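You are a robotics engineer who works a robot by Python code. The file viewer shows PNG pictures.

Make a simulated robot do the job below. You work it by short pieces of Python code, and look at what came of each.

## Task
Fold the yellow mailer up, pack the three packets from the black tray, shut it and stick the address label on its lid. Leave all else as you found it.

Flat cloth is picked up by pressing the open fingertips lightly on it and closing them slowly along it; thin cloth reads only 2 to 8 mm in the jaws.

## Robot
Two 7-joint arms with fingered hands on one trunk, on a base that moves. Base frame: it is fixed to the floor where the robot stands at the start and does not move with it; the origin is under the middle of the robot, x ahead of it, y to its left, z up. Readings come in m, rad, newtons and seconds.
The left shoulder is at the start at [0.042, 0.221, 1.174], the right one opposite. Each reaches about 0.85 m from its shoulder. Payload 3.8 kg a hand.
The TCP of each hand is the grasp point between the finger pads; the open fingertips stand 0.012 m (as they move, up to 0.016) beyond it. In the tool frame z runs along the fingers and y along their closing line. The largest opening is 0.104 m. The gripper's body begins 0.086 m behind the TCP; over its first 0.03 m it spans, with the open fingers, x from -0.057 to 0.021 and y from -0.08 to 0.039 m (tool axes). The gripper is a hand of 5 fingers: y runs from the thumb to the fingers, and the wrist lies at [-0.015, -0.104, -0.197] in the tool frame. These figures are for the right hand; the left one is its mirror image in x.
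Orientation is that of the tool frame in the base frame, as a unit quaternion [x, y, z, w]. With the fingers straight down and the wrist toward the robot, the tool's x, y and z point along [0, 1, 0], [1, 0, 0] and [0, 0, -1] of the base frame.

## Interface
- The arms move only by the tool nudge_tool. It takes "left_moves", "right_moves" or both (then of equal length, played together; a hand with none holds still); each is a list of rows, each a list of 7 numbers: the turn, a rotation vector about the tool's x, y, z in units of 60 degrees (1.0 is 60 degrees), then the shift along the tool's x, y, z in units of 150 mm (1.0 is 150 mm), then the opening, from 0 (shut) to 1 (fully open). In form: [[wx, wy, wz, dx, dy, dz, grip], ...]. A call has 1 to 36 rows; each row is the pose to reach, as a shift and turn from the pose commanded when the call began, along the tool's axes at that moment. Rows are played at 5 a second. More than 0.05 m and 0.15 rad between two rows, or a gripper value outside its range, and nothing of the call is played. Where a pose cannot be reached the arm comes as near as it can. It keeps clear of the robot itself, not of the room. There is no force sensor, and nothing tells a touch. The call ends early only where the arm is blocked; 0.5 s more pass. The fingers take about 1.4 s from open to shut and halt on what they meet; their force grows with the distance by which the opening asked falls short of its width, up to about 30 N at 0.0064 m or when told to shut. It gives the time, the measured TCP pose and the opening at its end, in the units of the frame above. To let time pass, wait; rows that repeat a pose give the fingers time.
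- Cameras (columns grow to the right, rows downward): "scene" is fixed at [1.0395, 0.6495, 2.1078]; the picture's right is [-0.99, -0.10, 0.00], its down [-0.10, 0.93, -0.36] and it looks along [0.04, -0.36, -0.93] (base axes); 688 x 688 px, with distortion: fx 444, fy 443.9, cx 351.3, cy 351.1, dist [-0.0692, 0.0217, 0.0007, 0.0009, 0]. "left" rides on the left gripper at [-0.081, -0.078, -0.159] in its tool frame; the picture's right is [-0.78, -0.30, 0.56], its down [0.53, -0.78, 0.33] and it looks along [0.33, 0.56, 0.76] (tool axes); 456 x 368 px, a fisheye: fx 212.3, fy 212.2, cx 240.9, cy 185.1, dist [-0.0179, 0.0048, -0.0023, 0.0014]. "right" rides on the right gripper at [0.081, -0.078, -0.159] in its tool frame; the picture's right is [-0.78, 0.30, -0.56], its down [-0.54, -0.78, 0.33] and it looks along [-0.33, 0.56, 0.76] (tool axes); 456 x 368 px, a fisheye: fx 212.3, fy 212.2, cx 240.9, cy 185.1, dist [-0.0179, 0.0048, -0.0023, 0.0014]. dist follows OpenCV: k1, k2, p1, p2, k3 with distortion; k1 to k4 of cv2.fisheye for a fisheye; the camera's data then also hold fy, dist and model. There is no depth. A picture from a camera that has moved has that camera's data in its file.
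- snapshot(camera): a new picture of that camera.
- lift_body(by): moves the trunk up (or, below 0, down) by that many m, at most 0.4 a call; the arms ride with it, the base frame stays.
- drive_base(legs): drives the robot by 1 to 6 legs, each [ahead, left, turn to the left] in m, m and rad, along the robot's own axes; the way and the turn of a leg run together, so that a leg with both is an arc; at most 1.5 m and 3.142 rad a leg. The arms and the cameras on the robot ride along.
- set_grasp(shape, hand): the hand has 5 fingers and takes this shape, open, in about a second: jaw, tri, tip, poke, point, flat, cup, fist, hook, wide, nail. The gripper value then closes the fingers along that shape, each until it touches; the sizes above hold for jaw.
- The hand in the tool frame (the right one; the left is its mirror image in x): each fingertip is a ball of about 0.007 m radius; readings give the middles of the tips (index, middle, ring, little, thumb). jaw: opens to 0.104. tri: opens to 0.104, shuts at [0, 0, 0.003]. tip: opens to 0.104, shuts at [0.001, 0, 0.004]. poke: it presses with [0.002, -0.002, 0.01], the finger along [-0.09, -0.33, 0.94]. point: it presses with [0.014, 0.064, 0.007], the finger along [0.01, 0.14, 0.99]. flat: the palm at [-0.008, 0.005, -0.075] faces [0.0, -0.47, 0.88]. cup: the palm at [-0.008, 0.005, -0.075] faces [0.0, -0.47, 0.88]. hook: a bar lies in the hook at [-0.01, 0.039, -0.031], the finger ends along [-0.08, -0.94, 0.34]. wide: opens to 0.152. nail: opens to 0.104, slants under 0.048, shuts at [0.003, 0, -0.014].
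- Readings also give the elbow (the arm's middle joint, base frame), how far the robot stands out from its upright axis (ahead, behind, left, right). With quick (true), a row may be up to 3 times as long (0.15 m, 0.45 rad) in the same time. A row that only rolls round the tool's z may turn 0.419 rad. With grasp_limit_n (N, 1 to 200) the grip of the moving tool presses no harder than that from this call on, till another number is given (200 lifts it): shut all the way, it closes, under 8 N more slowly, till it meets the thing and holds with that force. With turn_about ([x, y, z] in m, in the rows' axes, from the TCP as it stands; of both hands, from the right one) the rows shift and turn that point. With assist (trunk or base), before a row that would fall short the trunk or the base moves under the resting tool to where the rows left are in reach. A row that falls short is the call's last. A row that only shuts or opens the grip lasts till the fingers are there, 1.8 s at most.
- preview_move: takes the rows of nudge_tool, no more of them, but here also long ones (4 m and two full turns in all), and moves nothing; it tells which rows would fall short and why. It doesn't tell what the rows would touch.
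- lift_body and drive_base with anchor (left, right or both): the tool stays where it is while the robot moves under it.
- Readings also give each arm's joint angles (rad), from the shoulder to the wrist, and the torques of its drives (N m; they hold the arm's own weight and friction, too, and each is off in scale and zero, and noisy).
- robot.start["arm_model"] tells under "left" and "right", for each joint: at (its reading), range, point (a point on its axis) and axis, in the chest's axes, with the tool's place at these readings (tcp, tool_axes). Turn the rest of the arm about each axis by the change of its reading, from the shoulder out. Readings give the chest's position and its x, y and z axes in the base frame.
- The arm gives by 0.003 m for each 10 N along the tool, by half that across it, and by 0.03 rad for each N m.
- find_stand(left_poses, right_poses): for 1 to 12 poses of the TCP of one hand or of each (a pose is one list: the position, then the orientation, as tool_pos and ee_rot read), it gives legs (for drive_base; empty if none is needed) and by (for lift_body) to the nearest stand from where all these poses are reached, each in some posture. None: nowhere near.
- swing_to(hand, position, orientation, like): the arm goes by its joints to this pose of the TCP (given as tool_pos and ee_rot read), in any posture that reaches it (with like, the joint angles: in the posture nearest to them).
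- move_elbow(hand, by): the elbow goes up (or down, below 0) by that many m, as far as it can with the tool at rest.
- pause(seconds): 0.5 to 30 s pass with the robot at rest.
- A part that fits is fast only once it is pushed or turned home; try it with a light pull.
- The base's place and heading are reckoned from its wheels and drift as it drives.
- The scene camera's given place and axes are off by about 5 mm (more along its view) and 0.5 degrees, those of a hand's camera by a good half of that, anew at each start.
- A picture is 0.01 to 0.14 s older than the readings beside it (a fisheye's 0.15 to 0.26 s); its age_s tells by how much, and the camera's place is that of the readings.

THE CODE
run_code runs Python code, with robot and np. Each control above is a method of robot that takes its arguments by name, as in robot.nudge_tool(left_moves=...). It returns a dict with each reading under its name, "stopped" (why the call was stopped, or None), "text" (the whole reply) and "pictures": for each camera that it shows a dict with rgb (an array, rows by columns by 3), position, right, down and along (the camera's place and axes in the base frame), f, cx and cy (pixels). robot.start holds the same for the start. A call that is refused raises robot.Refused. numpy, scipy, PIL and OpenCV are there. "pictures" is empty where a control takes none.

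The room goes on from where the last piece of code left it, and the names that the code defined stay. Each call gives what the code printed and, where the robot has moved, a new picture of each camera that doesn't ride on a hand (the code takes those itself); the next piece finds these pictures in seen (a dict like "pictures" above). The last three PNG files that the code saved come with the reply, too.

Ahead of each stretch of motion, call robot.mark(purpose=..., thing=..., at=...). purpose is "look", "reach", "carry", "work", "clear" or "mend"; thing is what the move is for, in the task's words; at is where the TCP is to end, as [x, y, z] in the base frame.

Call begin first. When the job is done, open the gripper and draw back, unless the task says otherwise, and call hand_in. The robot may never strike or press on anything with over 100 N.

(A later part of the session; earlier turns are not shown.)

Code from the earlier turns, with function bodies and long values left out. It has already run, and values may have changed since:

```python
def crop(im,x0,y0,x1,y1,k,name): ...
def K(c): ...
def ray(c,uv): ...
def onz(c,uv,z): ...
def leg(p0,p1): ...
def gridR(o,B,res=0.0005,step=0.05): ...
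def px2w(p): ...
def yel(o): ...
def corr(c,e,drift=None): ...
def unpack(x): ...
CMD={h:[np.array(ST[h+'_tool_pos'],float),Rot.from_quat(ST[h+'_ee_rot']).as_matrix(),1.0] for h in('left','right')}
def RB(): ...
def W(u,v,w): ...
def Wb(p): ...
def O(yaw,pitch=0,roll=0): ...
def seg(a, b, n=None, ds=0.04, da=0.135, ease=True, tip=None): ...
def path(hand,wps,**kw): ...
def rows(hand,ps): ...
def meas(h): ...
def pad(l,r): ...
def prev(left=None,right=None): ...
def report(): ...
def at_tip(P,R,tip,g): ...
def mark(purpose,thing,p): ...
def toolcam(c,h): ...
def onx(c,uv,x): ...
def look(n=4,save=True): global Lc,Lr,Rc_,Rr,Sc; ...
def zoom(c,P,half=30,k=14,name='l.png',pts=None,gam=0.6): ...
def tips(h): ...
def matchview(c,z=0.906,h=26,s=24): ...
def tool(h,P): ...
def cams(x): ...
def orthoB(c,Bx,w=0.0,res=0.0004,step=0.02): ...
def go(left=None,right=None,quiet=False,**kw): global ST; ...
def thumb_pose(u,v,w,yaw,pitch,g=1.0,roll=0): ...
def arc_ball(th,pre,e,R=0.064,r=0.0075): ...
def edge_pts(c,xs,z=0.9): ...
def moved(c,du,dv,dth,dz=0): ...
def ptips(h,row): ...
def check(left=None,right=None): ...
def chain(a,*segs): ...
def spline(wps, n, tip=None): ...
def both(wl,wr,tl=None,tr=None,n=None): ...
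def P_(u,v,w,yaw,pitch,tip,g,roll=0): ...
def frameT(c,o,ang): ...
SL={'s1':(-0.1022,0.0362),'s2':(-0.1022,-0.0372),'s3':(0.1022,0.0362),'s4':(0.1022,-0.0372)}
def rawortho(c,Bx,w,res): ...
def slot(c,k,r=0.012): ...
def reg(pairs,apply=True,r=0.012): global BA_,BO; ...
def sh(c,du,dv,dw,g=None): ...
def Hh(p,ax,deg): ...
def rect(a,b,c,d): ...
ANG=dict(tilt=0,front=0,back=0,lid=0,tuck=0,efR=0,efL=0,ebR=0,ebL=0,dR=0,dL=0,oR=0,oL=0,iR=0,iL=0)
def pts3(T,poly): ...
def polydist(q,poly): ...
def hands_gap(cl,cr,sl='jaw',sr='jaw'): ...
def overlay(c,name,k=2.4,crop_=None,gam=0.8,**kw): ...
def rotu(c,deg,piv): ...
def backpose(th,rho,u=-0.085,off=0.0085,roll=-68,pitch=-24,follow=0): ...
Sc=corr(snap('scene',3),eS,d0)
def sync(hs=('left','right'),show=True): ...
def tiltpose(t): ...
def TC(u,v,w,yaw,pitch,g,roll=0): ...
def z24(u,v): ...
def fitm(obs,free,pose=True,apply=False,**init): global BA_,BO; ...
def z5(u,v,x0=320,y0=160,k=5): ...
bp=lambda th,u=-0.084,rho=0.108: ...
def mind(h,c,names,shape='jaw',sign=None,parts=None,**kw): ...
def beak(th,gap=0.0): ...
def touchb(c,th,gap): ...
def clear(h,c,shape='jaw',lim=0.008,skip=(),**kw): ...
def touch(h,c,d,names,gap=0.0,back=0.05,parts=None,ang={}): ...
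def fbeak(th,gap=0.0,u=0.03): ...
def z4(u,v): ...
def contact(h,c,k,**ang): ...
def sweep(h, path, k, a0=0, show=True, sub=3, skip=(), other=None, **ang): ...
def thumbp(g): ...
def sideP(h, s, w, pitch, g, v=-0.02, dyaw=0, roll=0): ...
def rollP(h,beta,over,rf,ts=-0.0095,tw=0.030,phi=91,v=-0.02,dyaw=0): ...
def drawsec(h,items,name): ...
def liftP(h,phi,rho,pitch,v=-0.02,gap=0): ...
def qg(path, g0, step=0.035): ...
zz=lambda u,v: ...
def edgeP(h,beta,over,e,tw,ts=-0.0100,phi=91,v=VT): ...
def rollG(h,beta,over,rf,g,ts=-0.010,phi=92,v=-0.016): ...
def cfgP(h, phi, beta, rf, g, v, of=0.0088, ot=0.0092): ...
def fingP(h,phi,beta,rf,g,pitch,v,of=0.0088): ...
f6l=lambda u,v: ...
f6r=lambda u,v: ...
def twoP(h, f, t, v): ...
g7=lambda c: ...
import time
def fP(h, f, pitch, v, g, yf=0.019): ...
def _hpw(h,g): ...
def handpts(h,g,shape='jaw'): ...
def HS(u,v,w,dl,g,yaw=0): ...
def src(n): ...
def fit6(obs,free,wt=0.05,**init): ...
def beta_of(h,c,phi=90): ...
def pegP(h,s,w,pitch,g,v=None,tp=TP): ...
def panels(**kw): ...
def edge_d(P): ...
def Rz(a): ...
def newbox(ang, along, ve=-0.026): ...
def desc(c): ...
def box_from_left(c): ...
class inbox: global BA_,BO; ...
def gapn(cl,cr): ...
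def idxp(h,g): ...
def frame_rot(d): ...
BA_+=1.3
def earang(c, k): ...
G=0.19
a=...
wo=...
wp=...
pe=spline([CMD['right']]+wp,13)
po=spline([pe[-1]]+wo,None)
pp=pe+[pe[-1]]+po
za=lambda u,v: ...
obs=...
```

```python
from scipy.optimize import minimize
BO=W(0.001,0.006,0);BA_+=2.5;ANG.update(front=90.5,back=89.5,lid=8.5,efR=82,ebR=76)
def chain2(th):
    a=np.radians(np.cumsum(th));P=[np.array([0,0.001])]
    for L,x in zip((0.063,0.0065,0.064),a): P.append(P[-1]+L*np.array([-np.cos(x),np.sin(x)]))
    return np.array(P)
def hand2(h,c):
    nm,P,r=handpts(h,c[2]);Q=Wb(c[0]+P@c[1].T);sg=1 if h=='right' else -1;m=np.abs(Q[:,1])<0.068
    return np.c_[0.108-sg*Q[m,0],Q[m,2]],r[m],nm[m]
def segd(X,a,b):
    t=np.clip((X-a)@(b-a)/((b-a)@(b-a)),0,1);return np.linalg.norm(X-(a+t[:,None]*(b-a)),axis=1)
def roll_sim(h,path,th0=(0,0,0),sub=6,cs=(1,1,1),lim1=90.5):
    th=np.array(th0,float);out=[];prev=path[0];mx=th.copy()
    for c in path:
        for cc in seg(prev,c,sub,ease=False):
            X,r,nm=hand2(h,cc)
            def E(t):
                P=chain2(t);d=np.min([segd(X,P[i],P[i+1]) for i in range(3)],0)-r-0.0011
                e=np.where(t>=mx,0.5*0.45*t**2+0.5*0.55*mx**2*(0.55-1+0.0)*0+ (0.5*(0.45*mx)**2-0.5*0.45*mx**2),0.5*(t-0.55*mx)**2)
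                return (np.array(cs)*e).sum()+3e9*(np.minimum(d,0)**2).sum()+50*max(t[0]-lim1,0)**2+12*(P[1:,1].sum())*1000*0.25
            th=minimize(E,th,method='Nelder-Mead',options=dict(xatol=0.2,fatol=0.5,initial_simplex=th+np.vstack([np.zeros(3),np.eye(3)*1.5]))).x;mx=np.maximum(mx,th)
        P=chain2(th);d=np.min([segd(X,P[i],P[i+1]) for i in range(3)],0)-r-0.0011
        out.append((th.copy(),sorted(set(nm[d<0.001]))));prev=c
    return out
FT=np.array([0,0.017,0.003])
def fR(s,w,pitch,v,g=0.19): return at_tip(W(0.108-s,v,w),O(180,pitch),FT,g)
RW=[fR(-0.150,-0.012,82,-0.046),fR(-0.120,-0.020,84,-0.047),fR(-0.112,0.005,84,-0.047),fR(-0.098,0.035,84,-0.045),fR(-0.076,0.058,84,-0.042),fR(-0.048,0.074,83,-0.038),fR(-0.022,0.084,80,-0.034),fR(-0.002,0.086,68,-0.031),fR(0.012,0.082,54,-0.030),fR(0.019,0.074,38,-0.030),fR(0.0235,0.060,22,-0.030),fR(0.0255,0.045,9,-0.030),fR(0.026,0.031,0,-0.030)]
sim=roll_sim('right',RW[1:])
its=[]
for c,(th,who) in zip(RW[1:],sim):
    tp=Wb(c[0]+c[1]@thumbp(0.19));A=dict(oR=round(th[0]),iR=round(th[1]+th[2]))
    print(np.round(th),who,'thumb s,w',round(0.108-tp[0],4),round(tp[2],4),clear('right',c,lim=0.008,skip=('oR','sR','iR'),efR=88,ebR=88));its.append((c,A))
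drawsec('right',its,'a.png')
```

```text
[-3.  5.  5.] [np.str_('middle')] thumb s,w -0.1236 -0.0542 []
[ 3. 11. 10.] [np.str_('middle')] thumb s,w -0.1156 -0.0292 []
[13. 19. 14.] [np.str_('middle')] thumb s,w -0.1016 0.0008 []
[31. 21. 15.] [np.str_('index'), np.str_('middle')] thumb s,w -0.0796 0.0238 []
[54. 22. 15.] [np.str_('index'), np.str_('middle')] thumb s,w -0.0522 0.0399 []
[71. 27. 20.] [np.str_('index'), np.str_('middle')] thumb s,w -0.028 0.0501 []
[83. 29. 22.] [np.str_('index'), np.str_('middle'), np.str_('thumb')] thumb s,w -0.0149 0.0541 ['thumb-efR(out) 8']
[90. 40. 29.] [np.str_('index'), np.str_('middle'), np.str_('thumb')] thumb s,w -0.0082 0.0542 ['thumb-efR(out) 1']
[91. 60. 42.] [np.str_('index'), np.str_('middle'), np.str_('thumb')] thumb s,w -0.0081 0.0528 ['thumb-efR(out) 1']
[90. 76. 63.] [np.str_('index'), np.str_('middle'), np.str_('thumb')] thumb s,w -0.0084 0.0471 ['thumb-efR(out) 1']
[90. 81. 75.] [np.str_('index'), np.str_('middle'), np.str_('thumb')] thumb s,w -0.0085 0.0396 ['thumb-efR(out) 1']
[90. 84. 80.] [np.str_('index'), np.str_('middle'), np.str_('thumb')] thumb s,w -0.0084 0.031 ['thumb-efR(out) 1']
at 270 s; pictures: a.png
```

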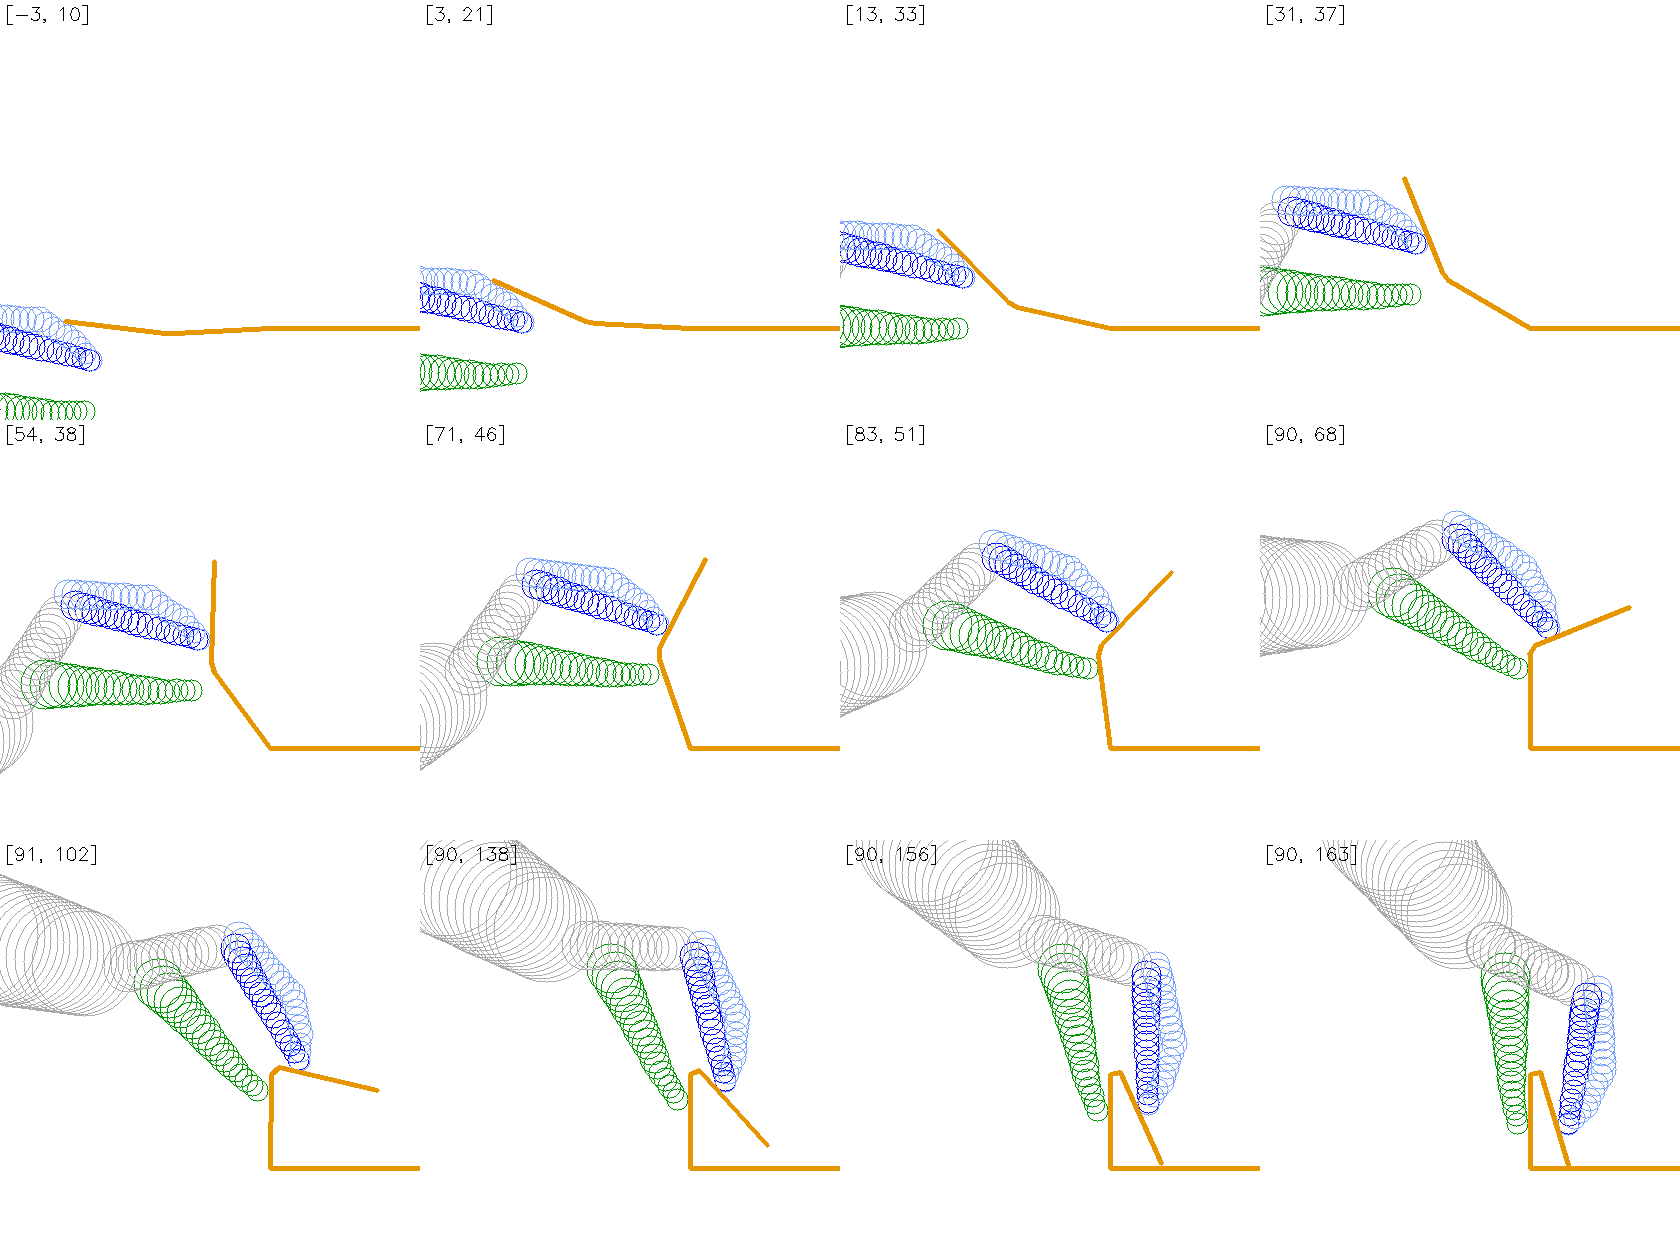

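```python
def loc2(X,P):
    # signed place along the chain and distance, for each ball
    D=[];S=[];L0=[0,0.063,0.0695]
    for i in range(3):
        a,b=P[i],P[i+1];L=np.linalg.norm(b-a);t=np.clip((X-a)@(b-a)/L,0,L);D.append(np.linalg.norm(X-(a+t[:,None]*(b-a)/L),axis=1));S.append(L0[i]+(X-a)@(b-a)/L)
    D=np.array(D);j=D.argmin(0);return D[j,np.arange(len(X))],np.array(S),j
def roll_simf(h,path,mu=1.0,th0=(0,0,0),sub=14,lim1=90.5,KK=2e8):
    th=np.array(th0,float);out=[];prev=path[0];mx=th.copy();Xp,r,nm=hand2(h,prev);N=np.zeros(len(Xp))
    nm0,P0,r0=handpts(h,path[0][2]);m=np.isin(nm0,['index','middle','thumb'])&(P0[:,2]>-0.075);P0=P0[m];r=r0[m];nm=nm0[m];sg=1 if h=='right' else -1
    def XX(c): Q=Wb(c[0]+P0@c[1].T);return np.c_[0.108-sg*Q[:,0],Q[:,2]]
    Xp=XX(prev);N=np.zeros(len(Xp));I=np.arange(len(Xp))
    for c in path:
        for cc in seg(prev,c,sub,ease=False):
            X=XX(cc);_,Sp,jp=loc2(Xp,chain2(th));t=th.copy()
            for it in range(2):
                def E(t):
                    P=chain2(t);d,S,j=loc2(X,P);d=d-r-0.0011
                    e=np.where(t>=mx,0.5*0.45*t**2+(0.5*(0.45*mx)**2-0.5*0.45*mx**2),0.5*(t-0.55*mx)**2)
                    return e.sum()+KK*(np.minimum(d,0)**2).sum()+50*max(t[0]-lim1,0)**2+50*min(t[0],0)**2+3000*P[1:,1].sum()+mu*(N*np.sqrt((S[jp,I]-Sp[jp,I])**2+1e-8)).sum()
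                t=minimize(E,t,method='Nelder-Mead',options=dict(xatol=0.05,fatol=0.05,initial_simplex=t+np.vstack([np.zeros(3),np.eye(3)*1.0]))).x
                d=loc2(X,chain2(t))[0]-r-0.0011;N=0.5*N+0.5*2*KK*np.maximum(-d,0)
            th=t;mx=np.maximum(mx,th);Xp=X
        out.append((th.copy(),sorted(set(str(a) for a in nm[d<0.0005])),N.sum()*0.03/(40*57.3)));prev=c
    return out
def show(RW,mu):
    t0=time.time();sim=roll_simf('right',RW,mu);its=[]
    for c,(th,who,N) in zip(RW,sim):
        A=dict(oR=round(th[0]),iR=round(th[1]+th[2]));print(np.round(th),who,'N %.1f'%N);its.append((c,A))
    drawsec('right',its,'a.png');print(time.time()-t0)
show(RW[1:],1.0)
```

```text
[-0.  2.  2.] ['middle'] N 0.1
[ 2. 12. 12.] ['middle'] N 0.1
[12. 18. 17.] ['middle'] N 0.2
[20. 34. 30.] ['middle'] N 0.4
[44. 33. 34.] ['middle', 'thumb'] N 1.4
[69. 26. 28.] ['middle', 'thumb'] N 0.8
[83. 26. 28.] ['middle', 'thumb'] N 0.5
[90. 36. 34.] ['middle', 'thumb'] N 1.1
[91. 58. 44.] ['middle', 'thumb'] N 0.7
[90. 79. 58.] ['index', 'middle', 'thumb'] N 0.9
[90. 86. 69.] ['index', 'middle', 'thumb'] N 1.3
[90. 88. 75.] ['index', 'middle', 'thumb'] N 1.5
9.94542646408081
at 270 s; pictures: a.png
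```

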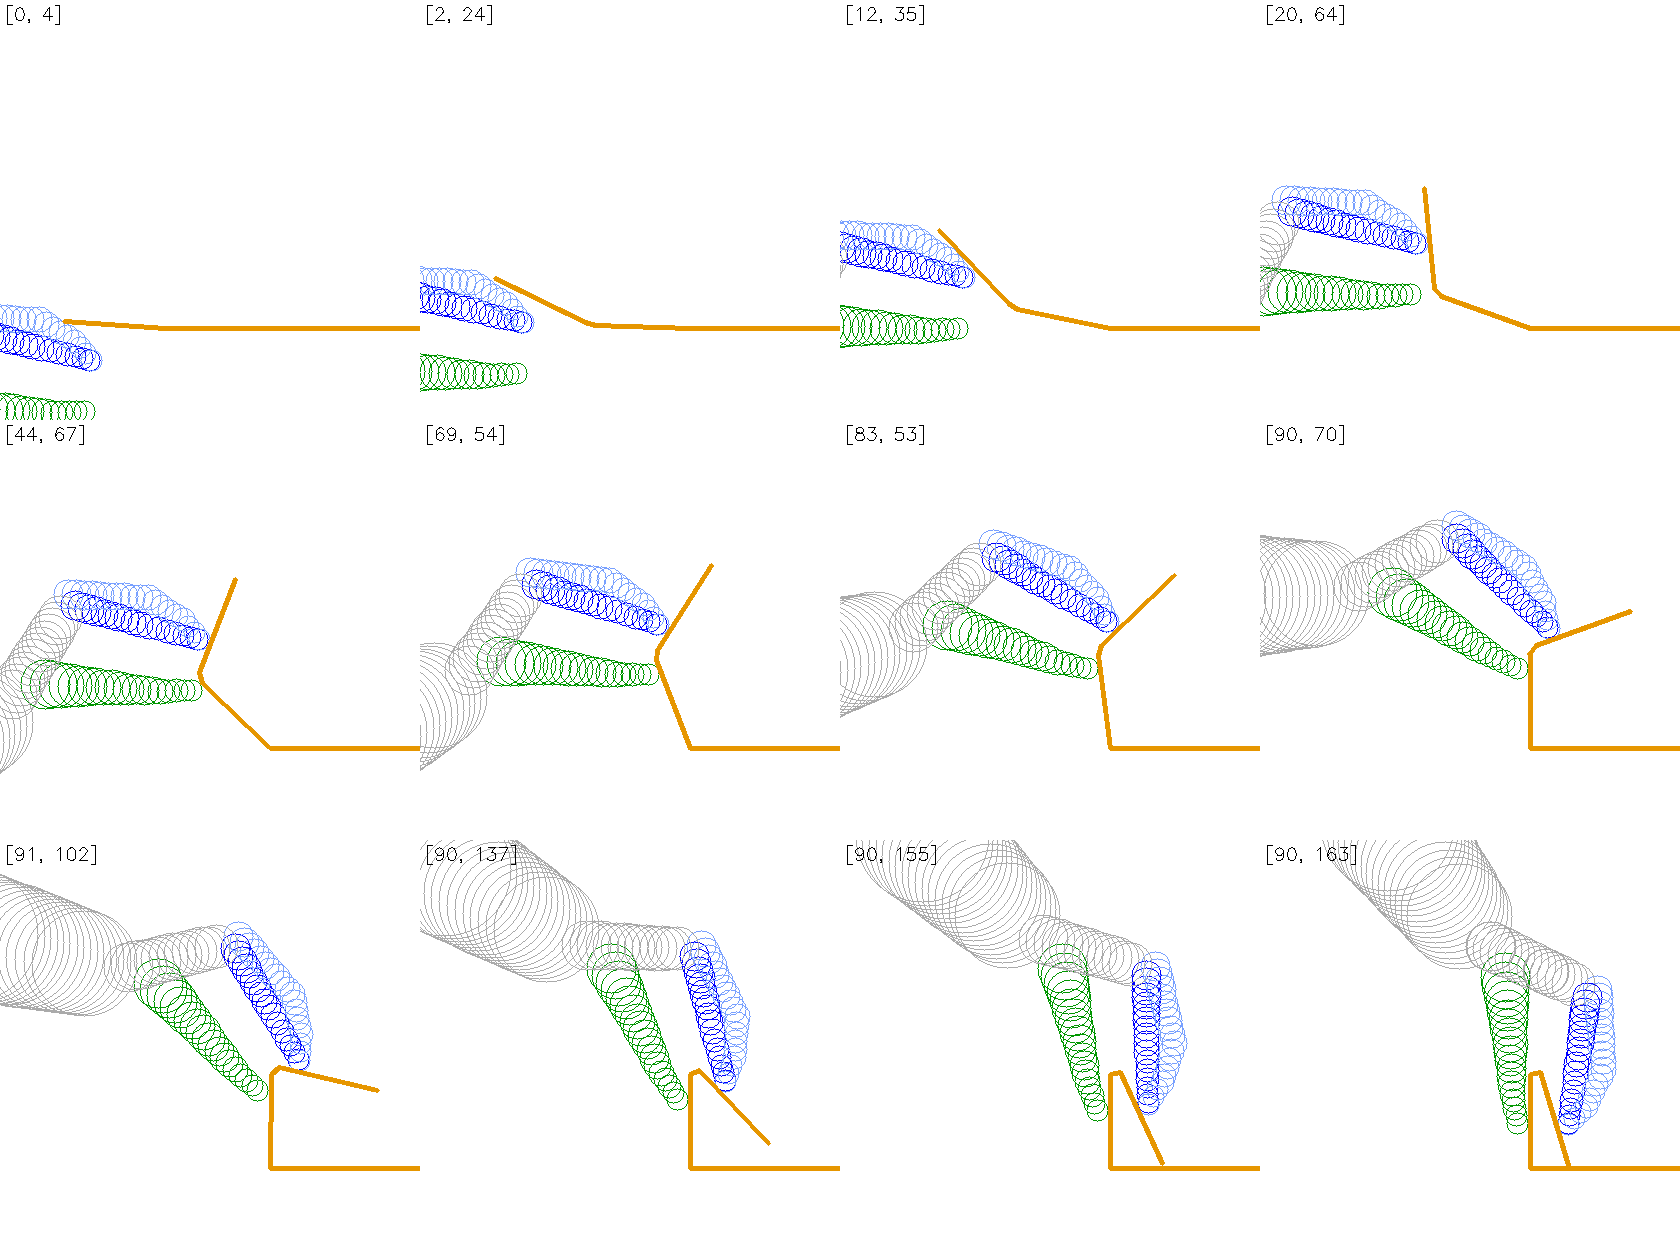

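```python
RW=[fR(-0.150,-0.012,84,-0.046),fR(-0.120,-0.020,88,-0.048),fR(-0.112,0.007,90,-0.048),fR(-0.101,0.036,92,-0.047),fR(-0.083,0.047,93,-0.046),fR(-0.063,0.050,93,-0.044),fR(-0.051,0.063,91,-0.041),fR(-0.037,0.077,86,-0.037),fR(-0.020,0.084,79,-0.034),fR(-0.002,0.086,68,-0.031),fR(0.012,0.082,54,-0.030),fR(0.019,0.074,38,-0.030),fR(0.0235,0.060,22,-0.030)]
show(RW[1:10],0.3);show(RW[1:],1.0)
for c in RW: print(clear('right',c,lim=0.015,skip=('oR','sR','iR','efR','ebR')),Wb(c[0]+c[1]@np.array([-0.015,-0.104,-0.197])),edge_d(c[0]+c[1]@np.array([-0.015,-0.104,-0.197])))
```

```text
[-0.  1.  1.] ['middle'] N 0.0
[ 2. 11. 11.] ['middle'] N 0.1
[14. 14. 13.] ['middle'] N 0.1
[27. 14. 12.] ['middle'] N 0.2
[42. 11.  8.] ['middle'] N 0.3
[53. 14. 11.] ['middle'] N 0.3
[64. 19. 14.] ['middle'] N 0.3
[73. 25. 18.] ['middle'] N 0.3
[83. 29. 22.] ['middle', 'thumb'] N 0.4
7.123911142349243
[-0.  1.  1.] ['middle'] N 0.0
[ 1. 12. 12.] ['middle'] N 0.1
[13. 15. 14.] ['middle'] N 0.1
[11. 35. 31.] ['middle'] N 0.4
[21. 39. 55.] ['middle', 'thumb'] N 2.9
[37. 37. 51.] ['middle', 'thumb'] N 2.5
[55. 27. 40.] ['middle', 'thumb'] N 0.3
[70. 27. 40.] ['thumb'] N 0.4
[83. 28. 40.] ['thumb'] N 0.5
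[90. 30. 42.] ['middle', 'thumb'] N 0.7
[91. 51. 54.] ['index', 'middle', 'thumb'] N 0.5
[90. 75. 63.] ['index', 'middle', 'thumb'] N 0.9
9.640578508377075
[] [ 0.4696 -0.031  -0.1114] -0.12151996258816955
['little-table 14'] [ 0.4321 -0.033  -0.1339] -0.11059024246615075
['little-table 13'] [ 0.42  -0.033 -0.114] -0.106451455171027
[] [ 0.4047 -0.032  -0.0919] -0.1002635750530448
[] [ 0.3844 -0.031  -0.0843] -0.09239384632718715
['palm-table 14'] [ 0.3644 -0.029  -0.0813] -0.08367405821910194
['palm-table 10'] [ 0.3569 -0.026  -0.0615] -0.07827770179709385
[] [ 0.353  -0.022  -0.0298] -0.073183529233994
[] [ 0.3474 -0.019   0.0034] -0.06846965353748566
[] [ 0.3408 -0.016   0.0487] -0.06337643024561793
[] [ 0.3289 -0.015   0.1017] -0.058387645177456406
[] [ 0.3075 -0.015   0.1571] -0.05105342742005866
[] [ 0.2716 -0.015   0.2001] -0.038784812199498614
at 270 s; pictures: a.png
```

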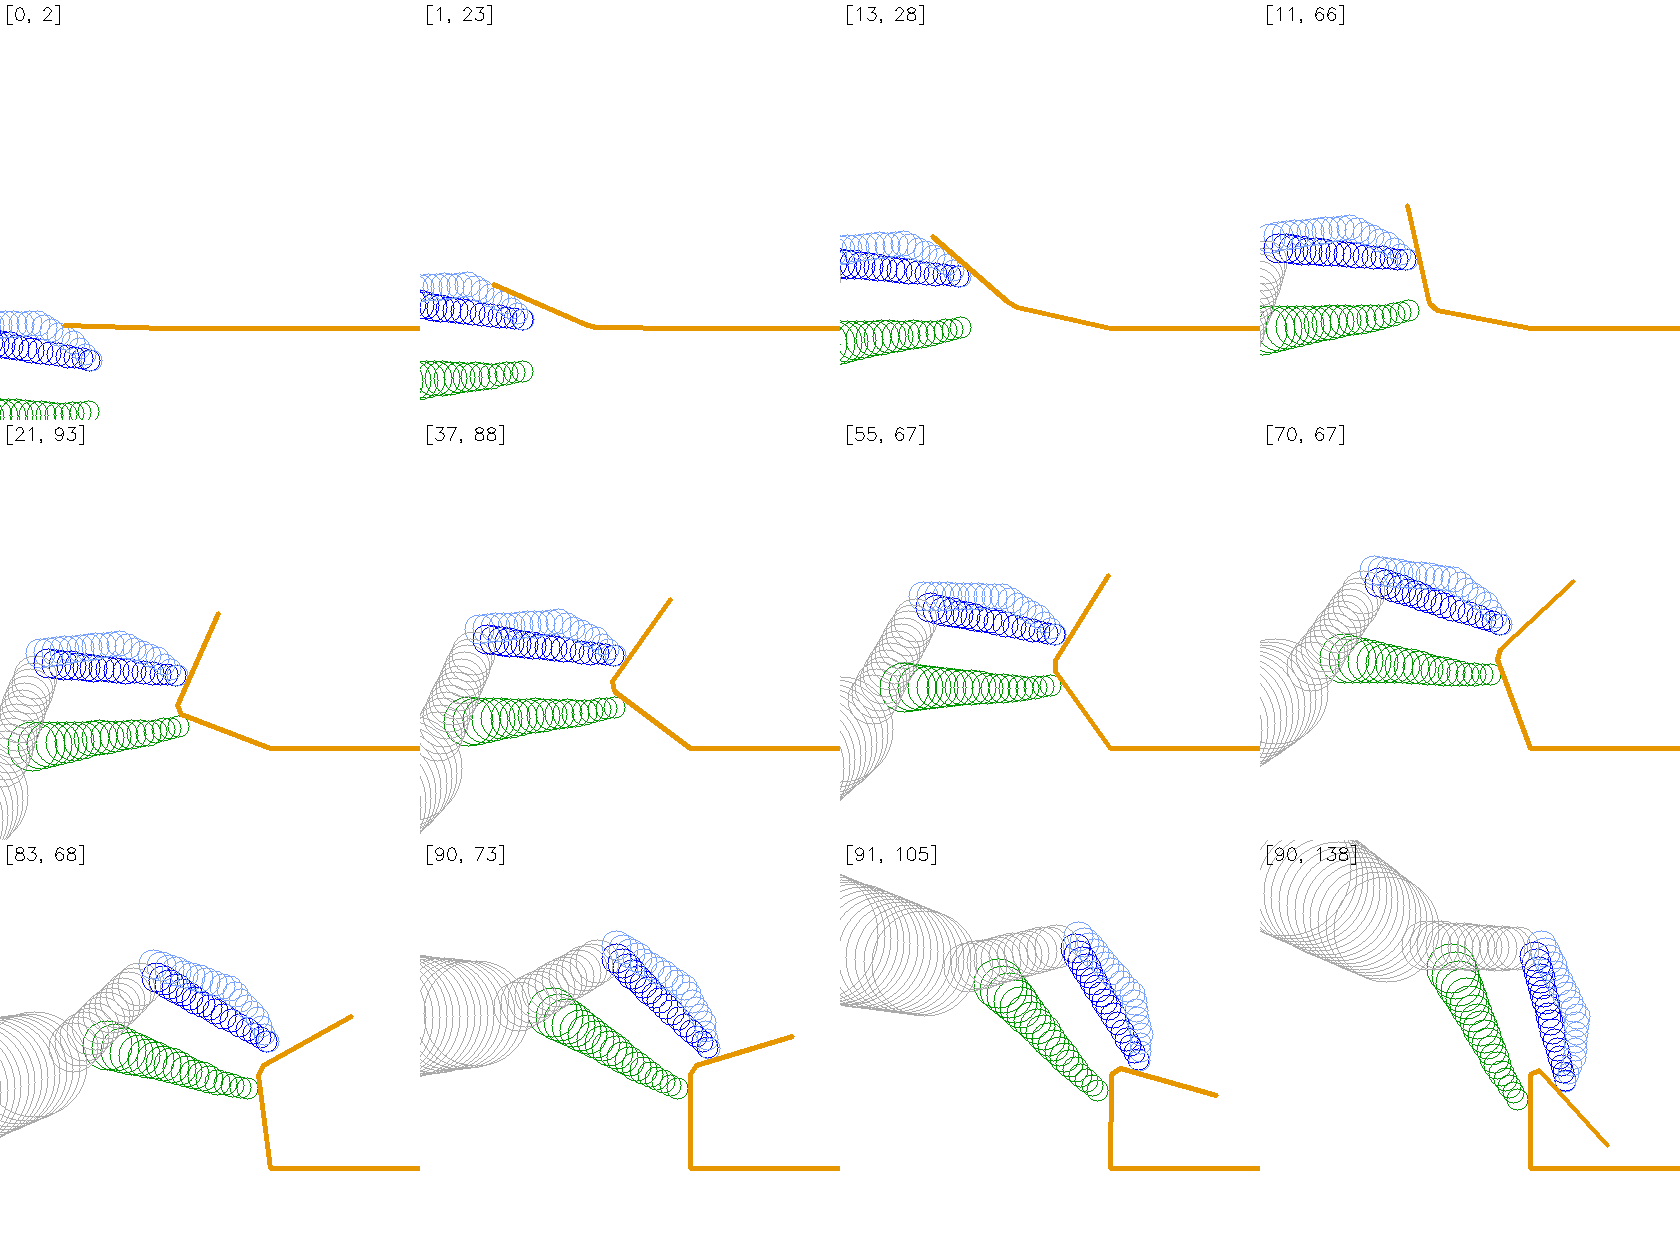

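```python
RW=[fR(-0.150,-0.012,82,-0.046),fR(-0.116,-0.022,85,-0.047),fR(-0.110,0.008,85,-0.047),fR(-0.102,0.040,84,-0.046),fR(-0.086,0.070,83,-0.044),fR(-0.063,0.093,82,-0.041),fR(-0.037,0.105,81,-0.038),fR(-0.016,0.103,80,-0.035),fR(-0.008,0.090,75,-0.032),fR(0.001,0.085,65,-0.030),fR(0.012,0.081,52,-0.030),fR(0.019,0.073,37,-0.030),fR(0.0235,0.060,22,-0.030)]
show(RW[1:11],0.3);show(RW[1:11],1.6);show(RW[1:],1.0)
for c in RW: print(clear('right',c,lim=0.015,skip=('oR','sR','iR','efR','ebR')))
```

```text
[-0.  2.  2.] ['middle'] N 0.1
[ 5. 11. 10.] ['middle'] N 0.1
[15. 15. 14.] ['middle'] N 0.1
[28. 19. 17.] ['middle'] N 0.2
[37. 28. 25.] ['middle'] N 0.2
[55. 29. 23.] ['thumb'] N 0.6
[77. 21. 17.] ['thumb'] N 0.5
[82. 19. 17.] ['middle', 'thumb'] N 0.5
[85. 31. 26.] ['middle', 'thumb'] N 0.6
[89. 43. 31.] ['middle', 'thumb'] N 0.9
7.050489902496338
[-0.  2.  2.] ['middle'] N 0.1
[ 4. 12. 11.] ['middle'] N 0.1
[17. 13. 12.] ['middle'] N 0.1
[31. 16. 14.] ['middle'] N 0.1
[44. 21. 19.] ['middle'] N 0.1
[54. 32. 21.] ['thumb'] N 0.9
[57. 66. 47.] ['thumb'] N 0.9
[ 49. 125.  30.] ['thumb'] N 3.5
[ 51. 133.  30.] ['thumb'] N 3.2
[ 56. 120.  41.] ['thumb'] N 1.8
8.06553316116333
[-0.  2.  2.] ['middle'] N 0.1
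[ 4. 11. 10.] ['middle'] N 0.1
[17. 14. 13.] ['middle'] N 0.1
[30. 17. 15.] ['middle'] N 0.1
[42. 23. 21.] ['middle'] N 0.1
[52. 36. 24.] ['thumb'] N 0.8
[56. 66. 48.] ['thumb'] N 0.9
[ 47. 117.  32.] ['thumb'] N 2.9
[ 49. 121.  31.] ['thumb'] N 2.9
[ 54. 107.  43.] ['thumb'] N 1.7
[42. 93. 52.] ['thumb'] N 0.4
[38. 96. 55.] ['thumb'] N 0.4
9.234935522079468
[]
['little-table 12']
['little-table 13']
[]
[]
[]
[]
[]
[]
[]
[]
[]
[]
at 270 s; pictures: a.png
```

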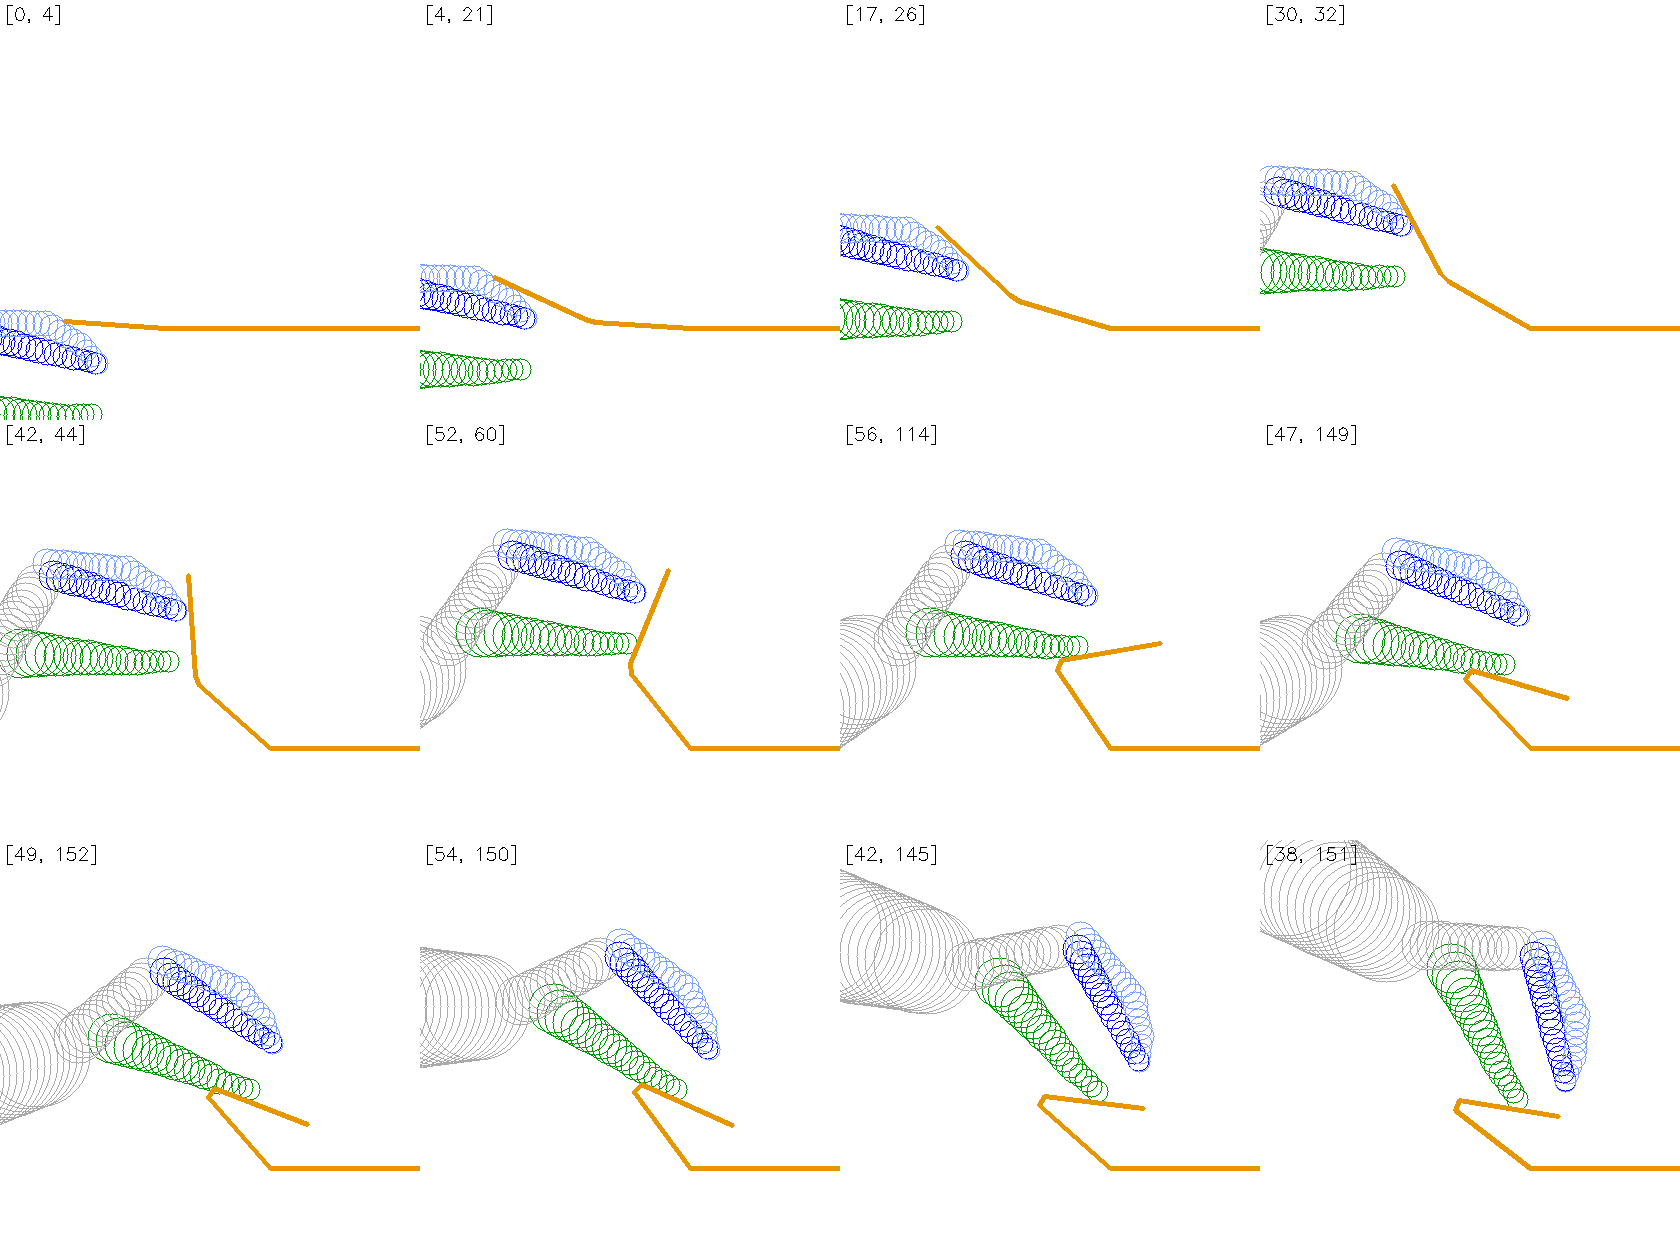

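```python
RW=[fR(-0.152,-0.012,82,-0.050),fR(-0.128,-0.028,88,-0.054),fR(-0.097,-0.030,92,-0.055),fR(-0.090,-0.005,92,-0.055),fR(-0.084,0.020,92,-0.054),fR(-0.072,0.044,91,-0.051),fR(-0.055,0.063,88,-0.046),fR(-0.038,0.077,84,-0.041),fR(-0.020,0.084,78,-0.036),fR(-0.002,0.086,67,-0.032),fR(0.012,0.082,54,-0.030),fR(0.019,0.074,38,-0.030),fR(0.0235,0.060,22,-0.030)]
show(RW[:9],0.3);show(RW[:9],1.6);show(RW[1:],1.0)
for c in RW: print(clear('right',c,lim=0.015,skip=('oR','sR','iR','efR','ebR')))
```

```text
[-0. -4. -3.] [] N 0.0
[-0. -4. -3.] [] N 0.0
[-0.  0.  1.] ['middle'] N 0.0
[3. 9. 9.] ['middle'] N 0.1
[16. 10.  9.] ['middle'] N 0.2
[34. 10.  7.] ['middle'] N 0.2
[51. 13.  9.] ['middle'] N 0.3
[63. 19. 14.] ['middle'] N 0.3
[73. 25. 18.] ['middle'] N 0.3
6.028631210327148
[-0. -4. -3.] [] N 0.0
[-0. -4. -3.] [] N 0.0
[-0.  0.  1.] ['middle'] N 0.1
[ 0. 12. 11.] ['middle'] N 0.1
[16. 11. 10.] ['middle'] N 0.1
[33. 12.  9.] ['middle'] N 0.2
[50. 14. 11.] ['middle'] N 0.2
[63. 18. 14.] ['middle'] N 0.2
[74. 23. 17.] ['middle'] N 0.2
7.1563169956207275
[-0. -4. -3.] [] N 0.0
[-0.  0.  1.] ['middle'] N 0.0
[ 2. 10. 10.] ['middle'] N 0.1
[16. 10.  9.] ['middle'] N 0.1
[33. 11.  8.] ['middle'] N 0.2
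[50. 13. 10.] ['middle'] N 0.2
[63. 19. 14.] ['middle'] N 0.2
[74. 23. 17.] ['middle'] N 0.2
[84. 28. 21.] ['middle'] N 0.3
[90. 40. 28.] ['middle', 'thumb'] N 1.7
[91. 59. 42.] ['middle', 'thumb'] N 0.7
[90. 79. 58.] ['index', 'middle', 'thumb'] N 0.9
9.245720386505127
[]
[]
['little-table 13']
['little-table 11']
[]
[]
[]
[]
[]
[]
[]
[]
[]
at 270 s; pictures: a.png
```

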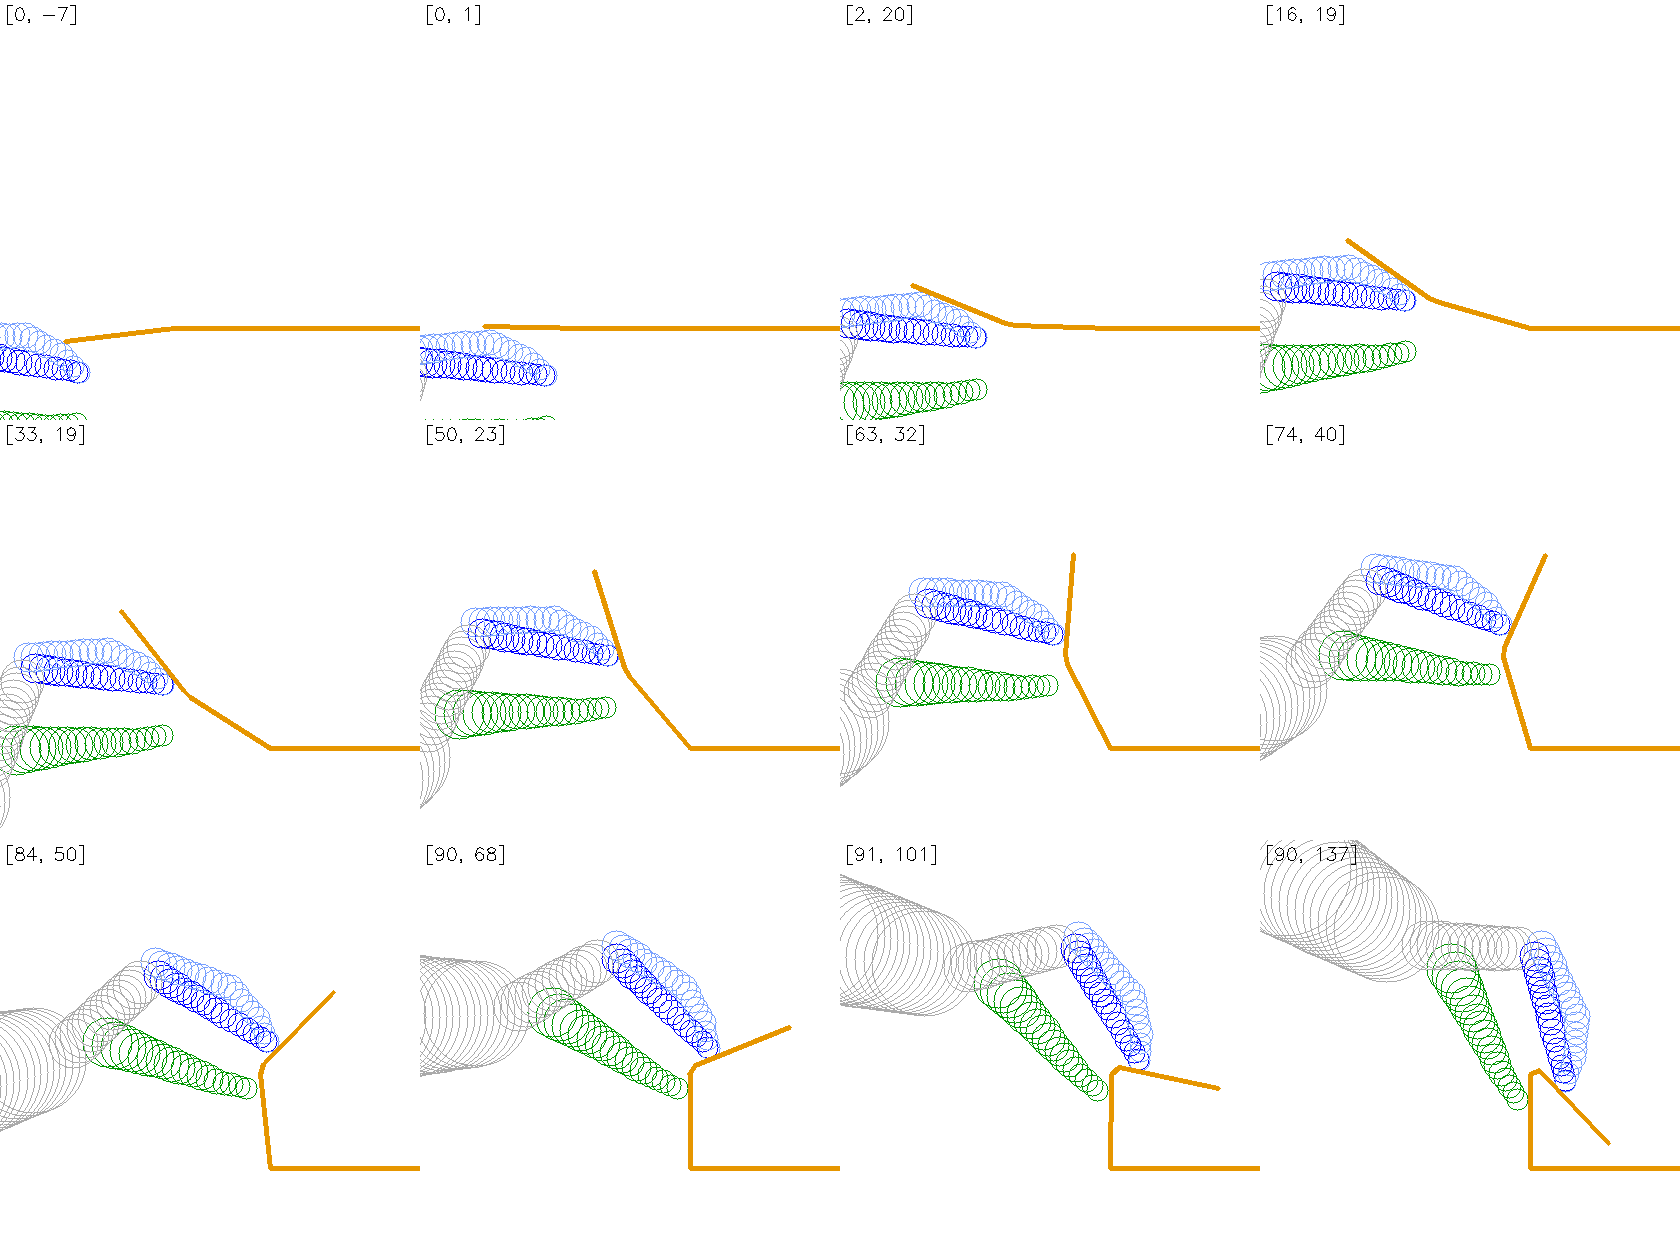

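```python
def on_edge_plane(c,px,d=0.0):
    r_=np.ravel(ray(c,[px])) if False else None
    a=onz(c,px,0.5).ravel();o=np.array(c['position']);t=(d-edge_d(o))/(edge_d(a)-edge_d(o));return o+t*(a-o)
for px in (z24(293,595),z24(400,712),z24(715,800)):
    print([np.round(Wb(on_edge_plane(Rc_,px,d)),3) for d in (-0.01,0.02)])
print(desc(CMD['right']))
pr=spline([CMD['right'],fR(-0.156,0.018,78,-0.043)]+RW[:7],None,tip=FT)
for c in pr:
    nm,P,r=handpts('right',c[2]);Pw=c[0]+P@c[1].T;m=Pw[:,2]<0.87
    print(desc(c),clear('right',c,lim=0.012,skip=('efR','ebR'))[:3],round(float((edge_d(Pw[m])+r[m]).max()),3) if m.any() else '')
pl=[sh(CMD['left'],0,0,-0.007*min(1,(i+1)/4)) for i in range(len(pr))]
print(check(pl,pr))
```

```text
[array([-0.044, -0.099, -0.085]), array([-0.115, -0.093, -0.1  ])]
[array([ 0.144, -0.031, -0.082]), array([ 0.102, -0.014, -0.096])]
[array([ 0.311,  0.03 , -0.03 ]), array([ 0.294,  0.056, -0.036])]
(array([ 0.2591, -0.0493,  0.04  ]), 'yaw 176 pitch 74 g 0.19')
(array([ 0.268 , -0.0443,  0.0198]), 'yaw 178 pitch 76 g 0.19') [] -0.086
(array([ 0.2679, -0.048 , -0.0203]), 'yaw -180 pitch 81 g 0.19') [] -0.052
(array([ 0.2417, -0.0537, -0.0445]), 'yaw -180 pitch 88 g 0.19') ['middle-iR(out) 9'] -0.043
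(array([ 0.2044, -0.055 , -0.0423]), 'yaw -180 pitch 92 g 0.19') ['middle-iR(out) -6', 'ring-iR(out) 0'] -0.03
(array([ 0.1958, -0.0543, -0.002 ]), 'yaw -180 pitch 92 g 0.19') ['middle-sR(in) 12', 'index-iR(in) 6', 'little-iR(in) 5'] -0.031
(array([ 0.1776, -0.0495,  0.0343]), 'yaw -180 pitch 90 g 0.19') ['thumb-oR(in) 8', 'thumb-sR(in) 7', 'thumb-iR(in) -4'] -0.038
(array([ 0.1666, -0.046 ,  0.0461]), 'yaw -180 pitch 88 g 0.19') ['thumb-iR(in) 8'] -0.036
True
at 270 s; pictures: scene
```

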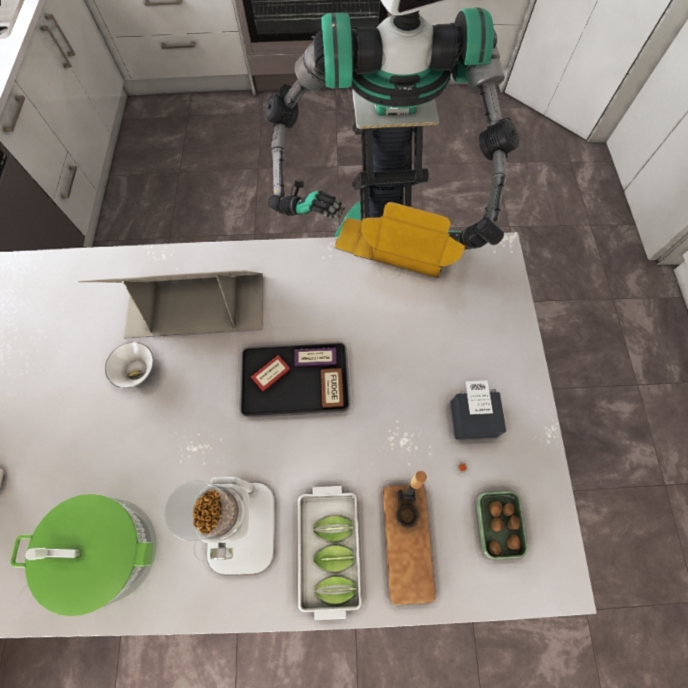

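```python
pr=spline([CMD['right'],fR(-0.156,0.018,78,-0.046)]+RW[:7],15,tip=FT)
pl=[sh(CMD['left'],0,0,-0.007*min(1,(i+1)/4)) for i in range(len(pr))]
if check(pl,pr):
    mark('work','yellow mailer: right side wall',pr[-1][0]);go(pl,pr)
    look(3,True);print(Wb(tips('left')),Wb(tips('right')))
    overlay(Rc_,'r.png',2.4,oR=50,iR=23);overlay(Lc,'l.png',2.4,oR=50,iR=23);overlay(Sc,'a.png',5,(320,160,520,320),oR=50,iR=23)
```

```text
t 273.8
left box [-0.1011 -0.0101  0.0158] err [-0.      0.0011  0.0058] rot [ 0.0045 -0.004   0.0054] w 0.0046 q [1.141, 0.23, -0.862, 0.737, 1.484, -1.662, -1.693] tq [9.68, -1.61, 1.4, 3.3, -0.03, 0.49, -0.18]
right box [ 0.1664 -0.0464  0.0471] err [-0.0002 -0.0004  0.001 ] rot [0.0016 0.0029 0.0005] w 0.0185 q [0.014, 0.405, -0.15, 1.325, -0.433, 1.429, 1.059] tq [8.67, 3.38, 2.74, 6.47, 0.92, 0.38, -0.04]
[[-0.0991 -0.0161  0.0132]
 [-0.1004 -0.0007  0.0147]
 [-0.0963  0.0168  0.017 ]
 [-0.0954  0.0313  0.0283]
 [-0.119  -0.0073  0.0123]] [[ 0.1615 -0.0516  0.0642]
 [ 0.1616 -0.036   0.0641]
 [ 0.166  -0.0197  0.0652]
 [ 0.1772 -0.0033  0.0677]
 [ 0.1644 -0.0464  0.0292]]
at 274 s; pictures: scene, r.png, l.png, a.png
```

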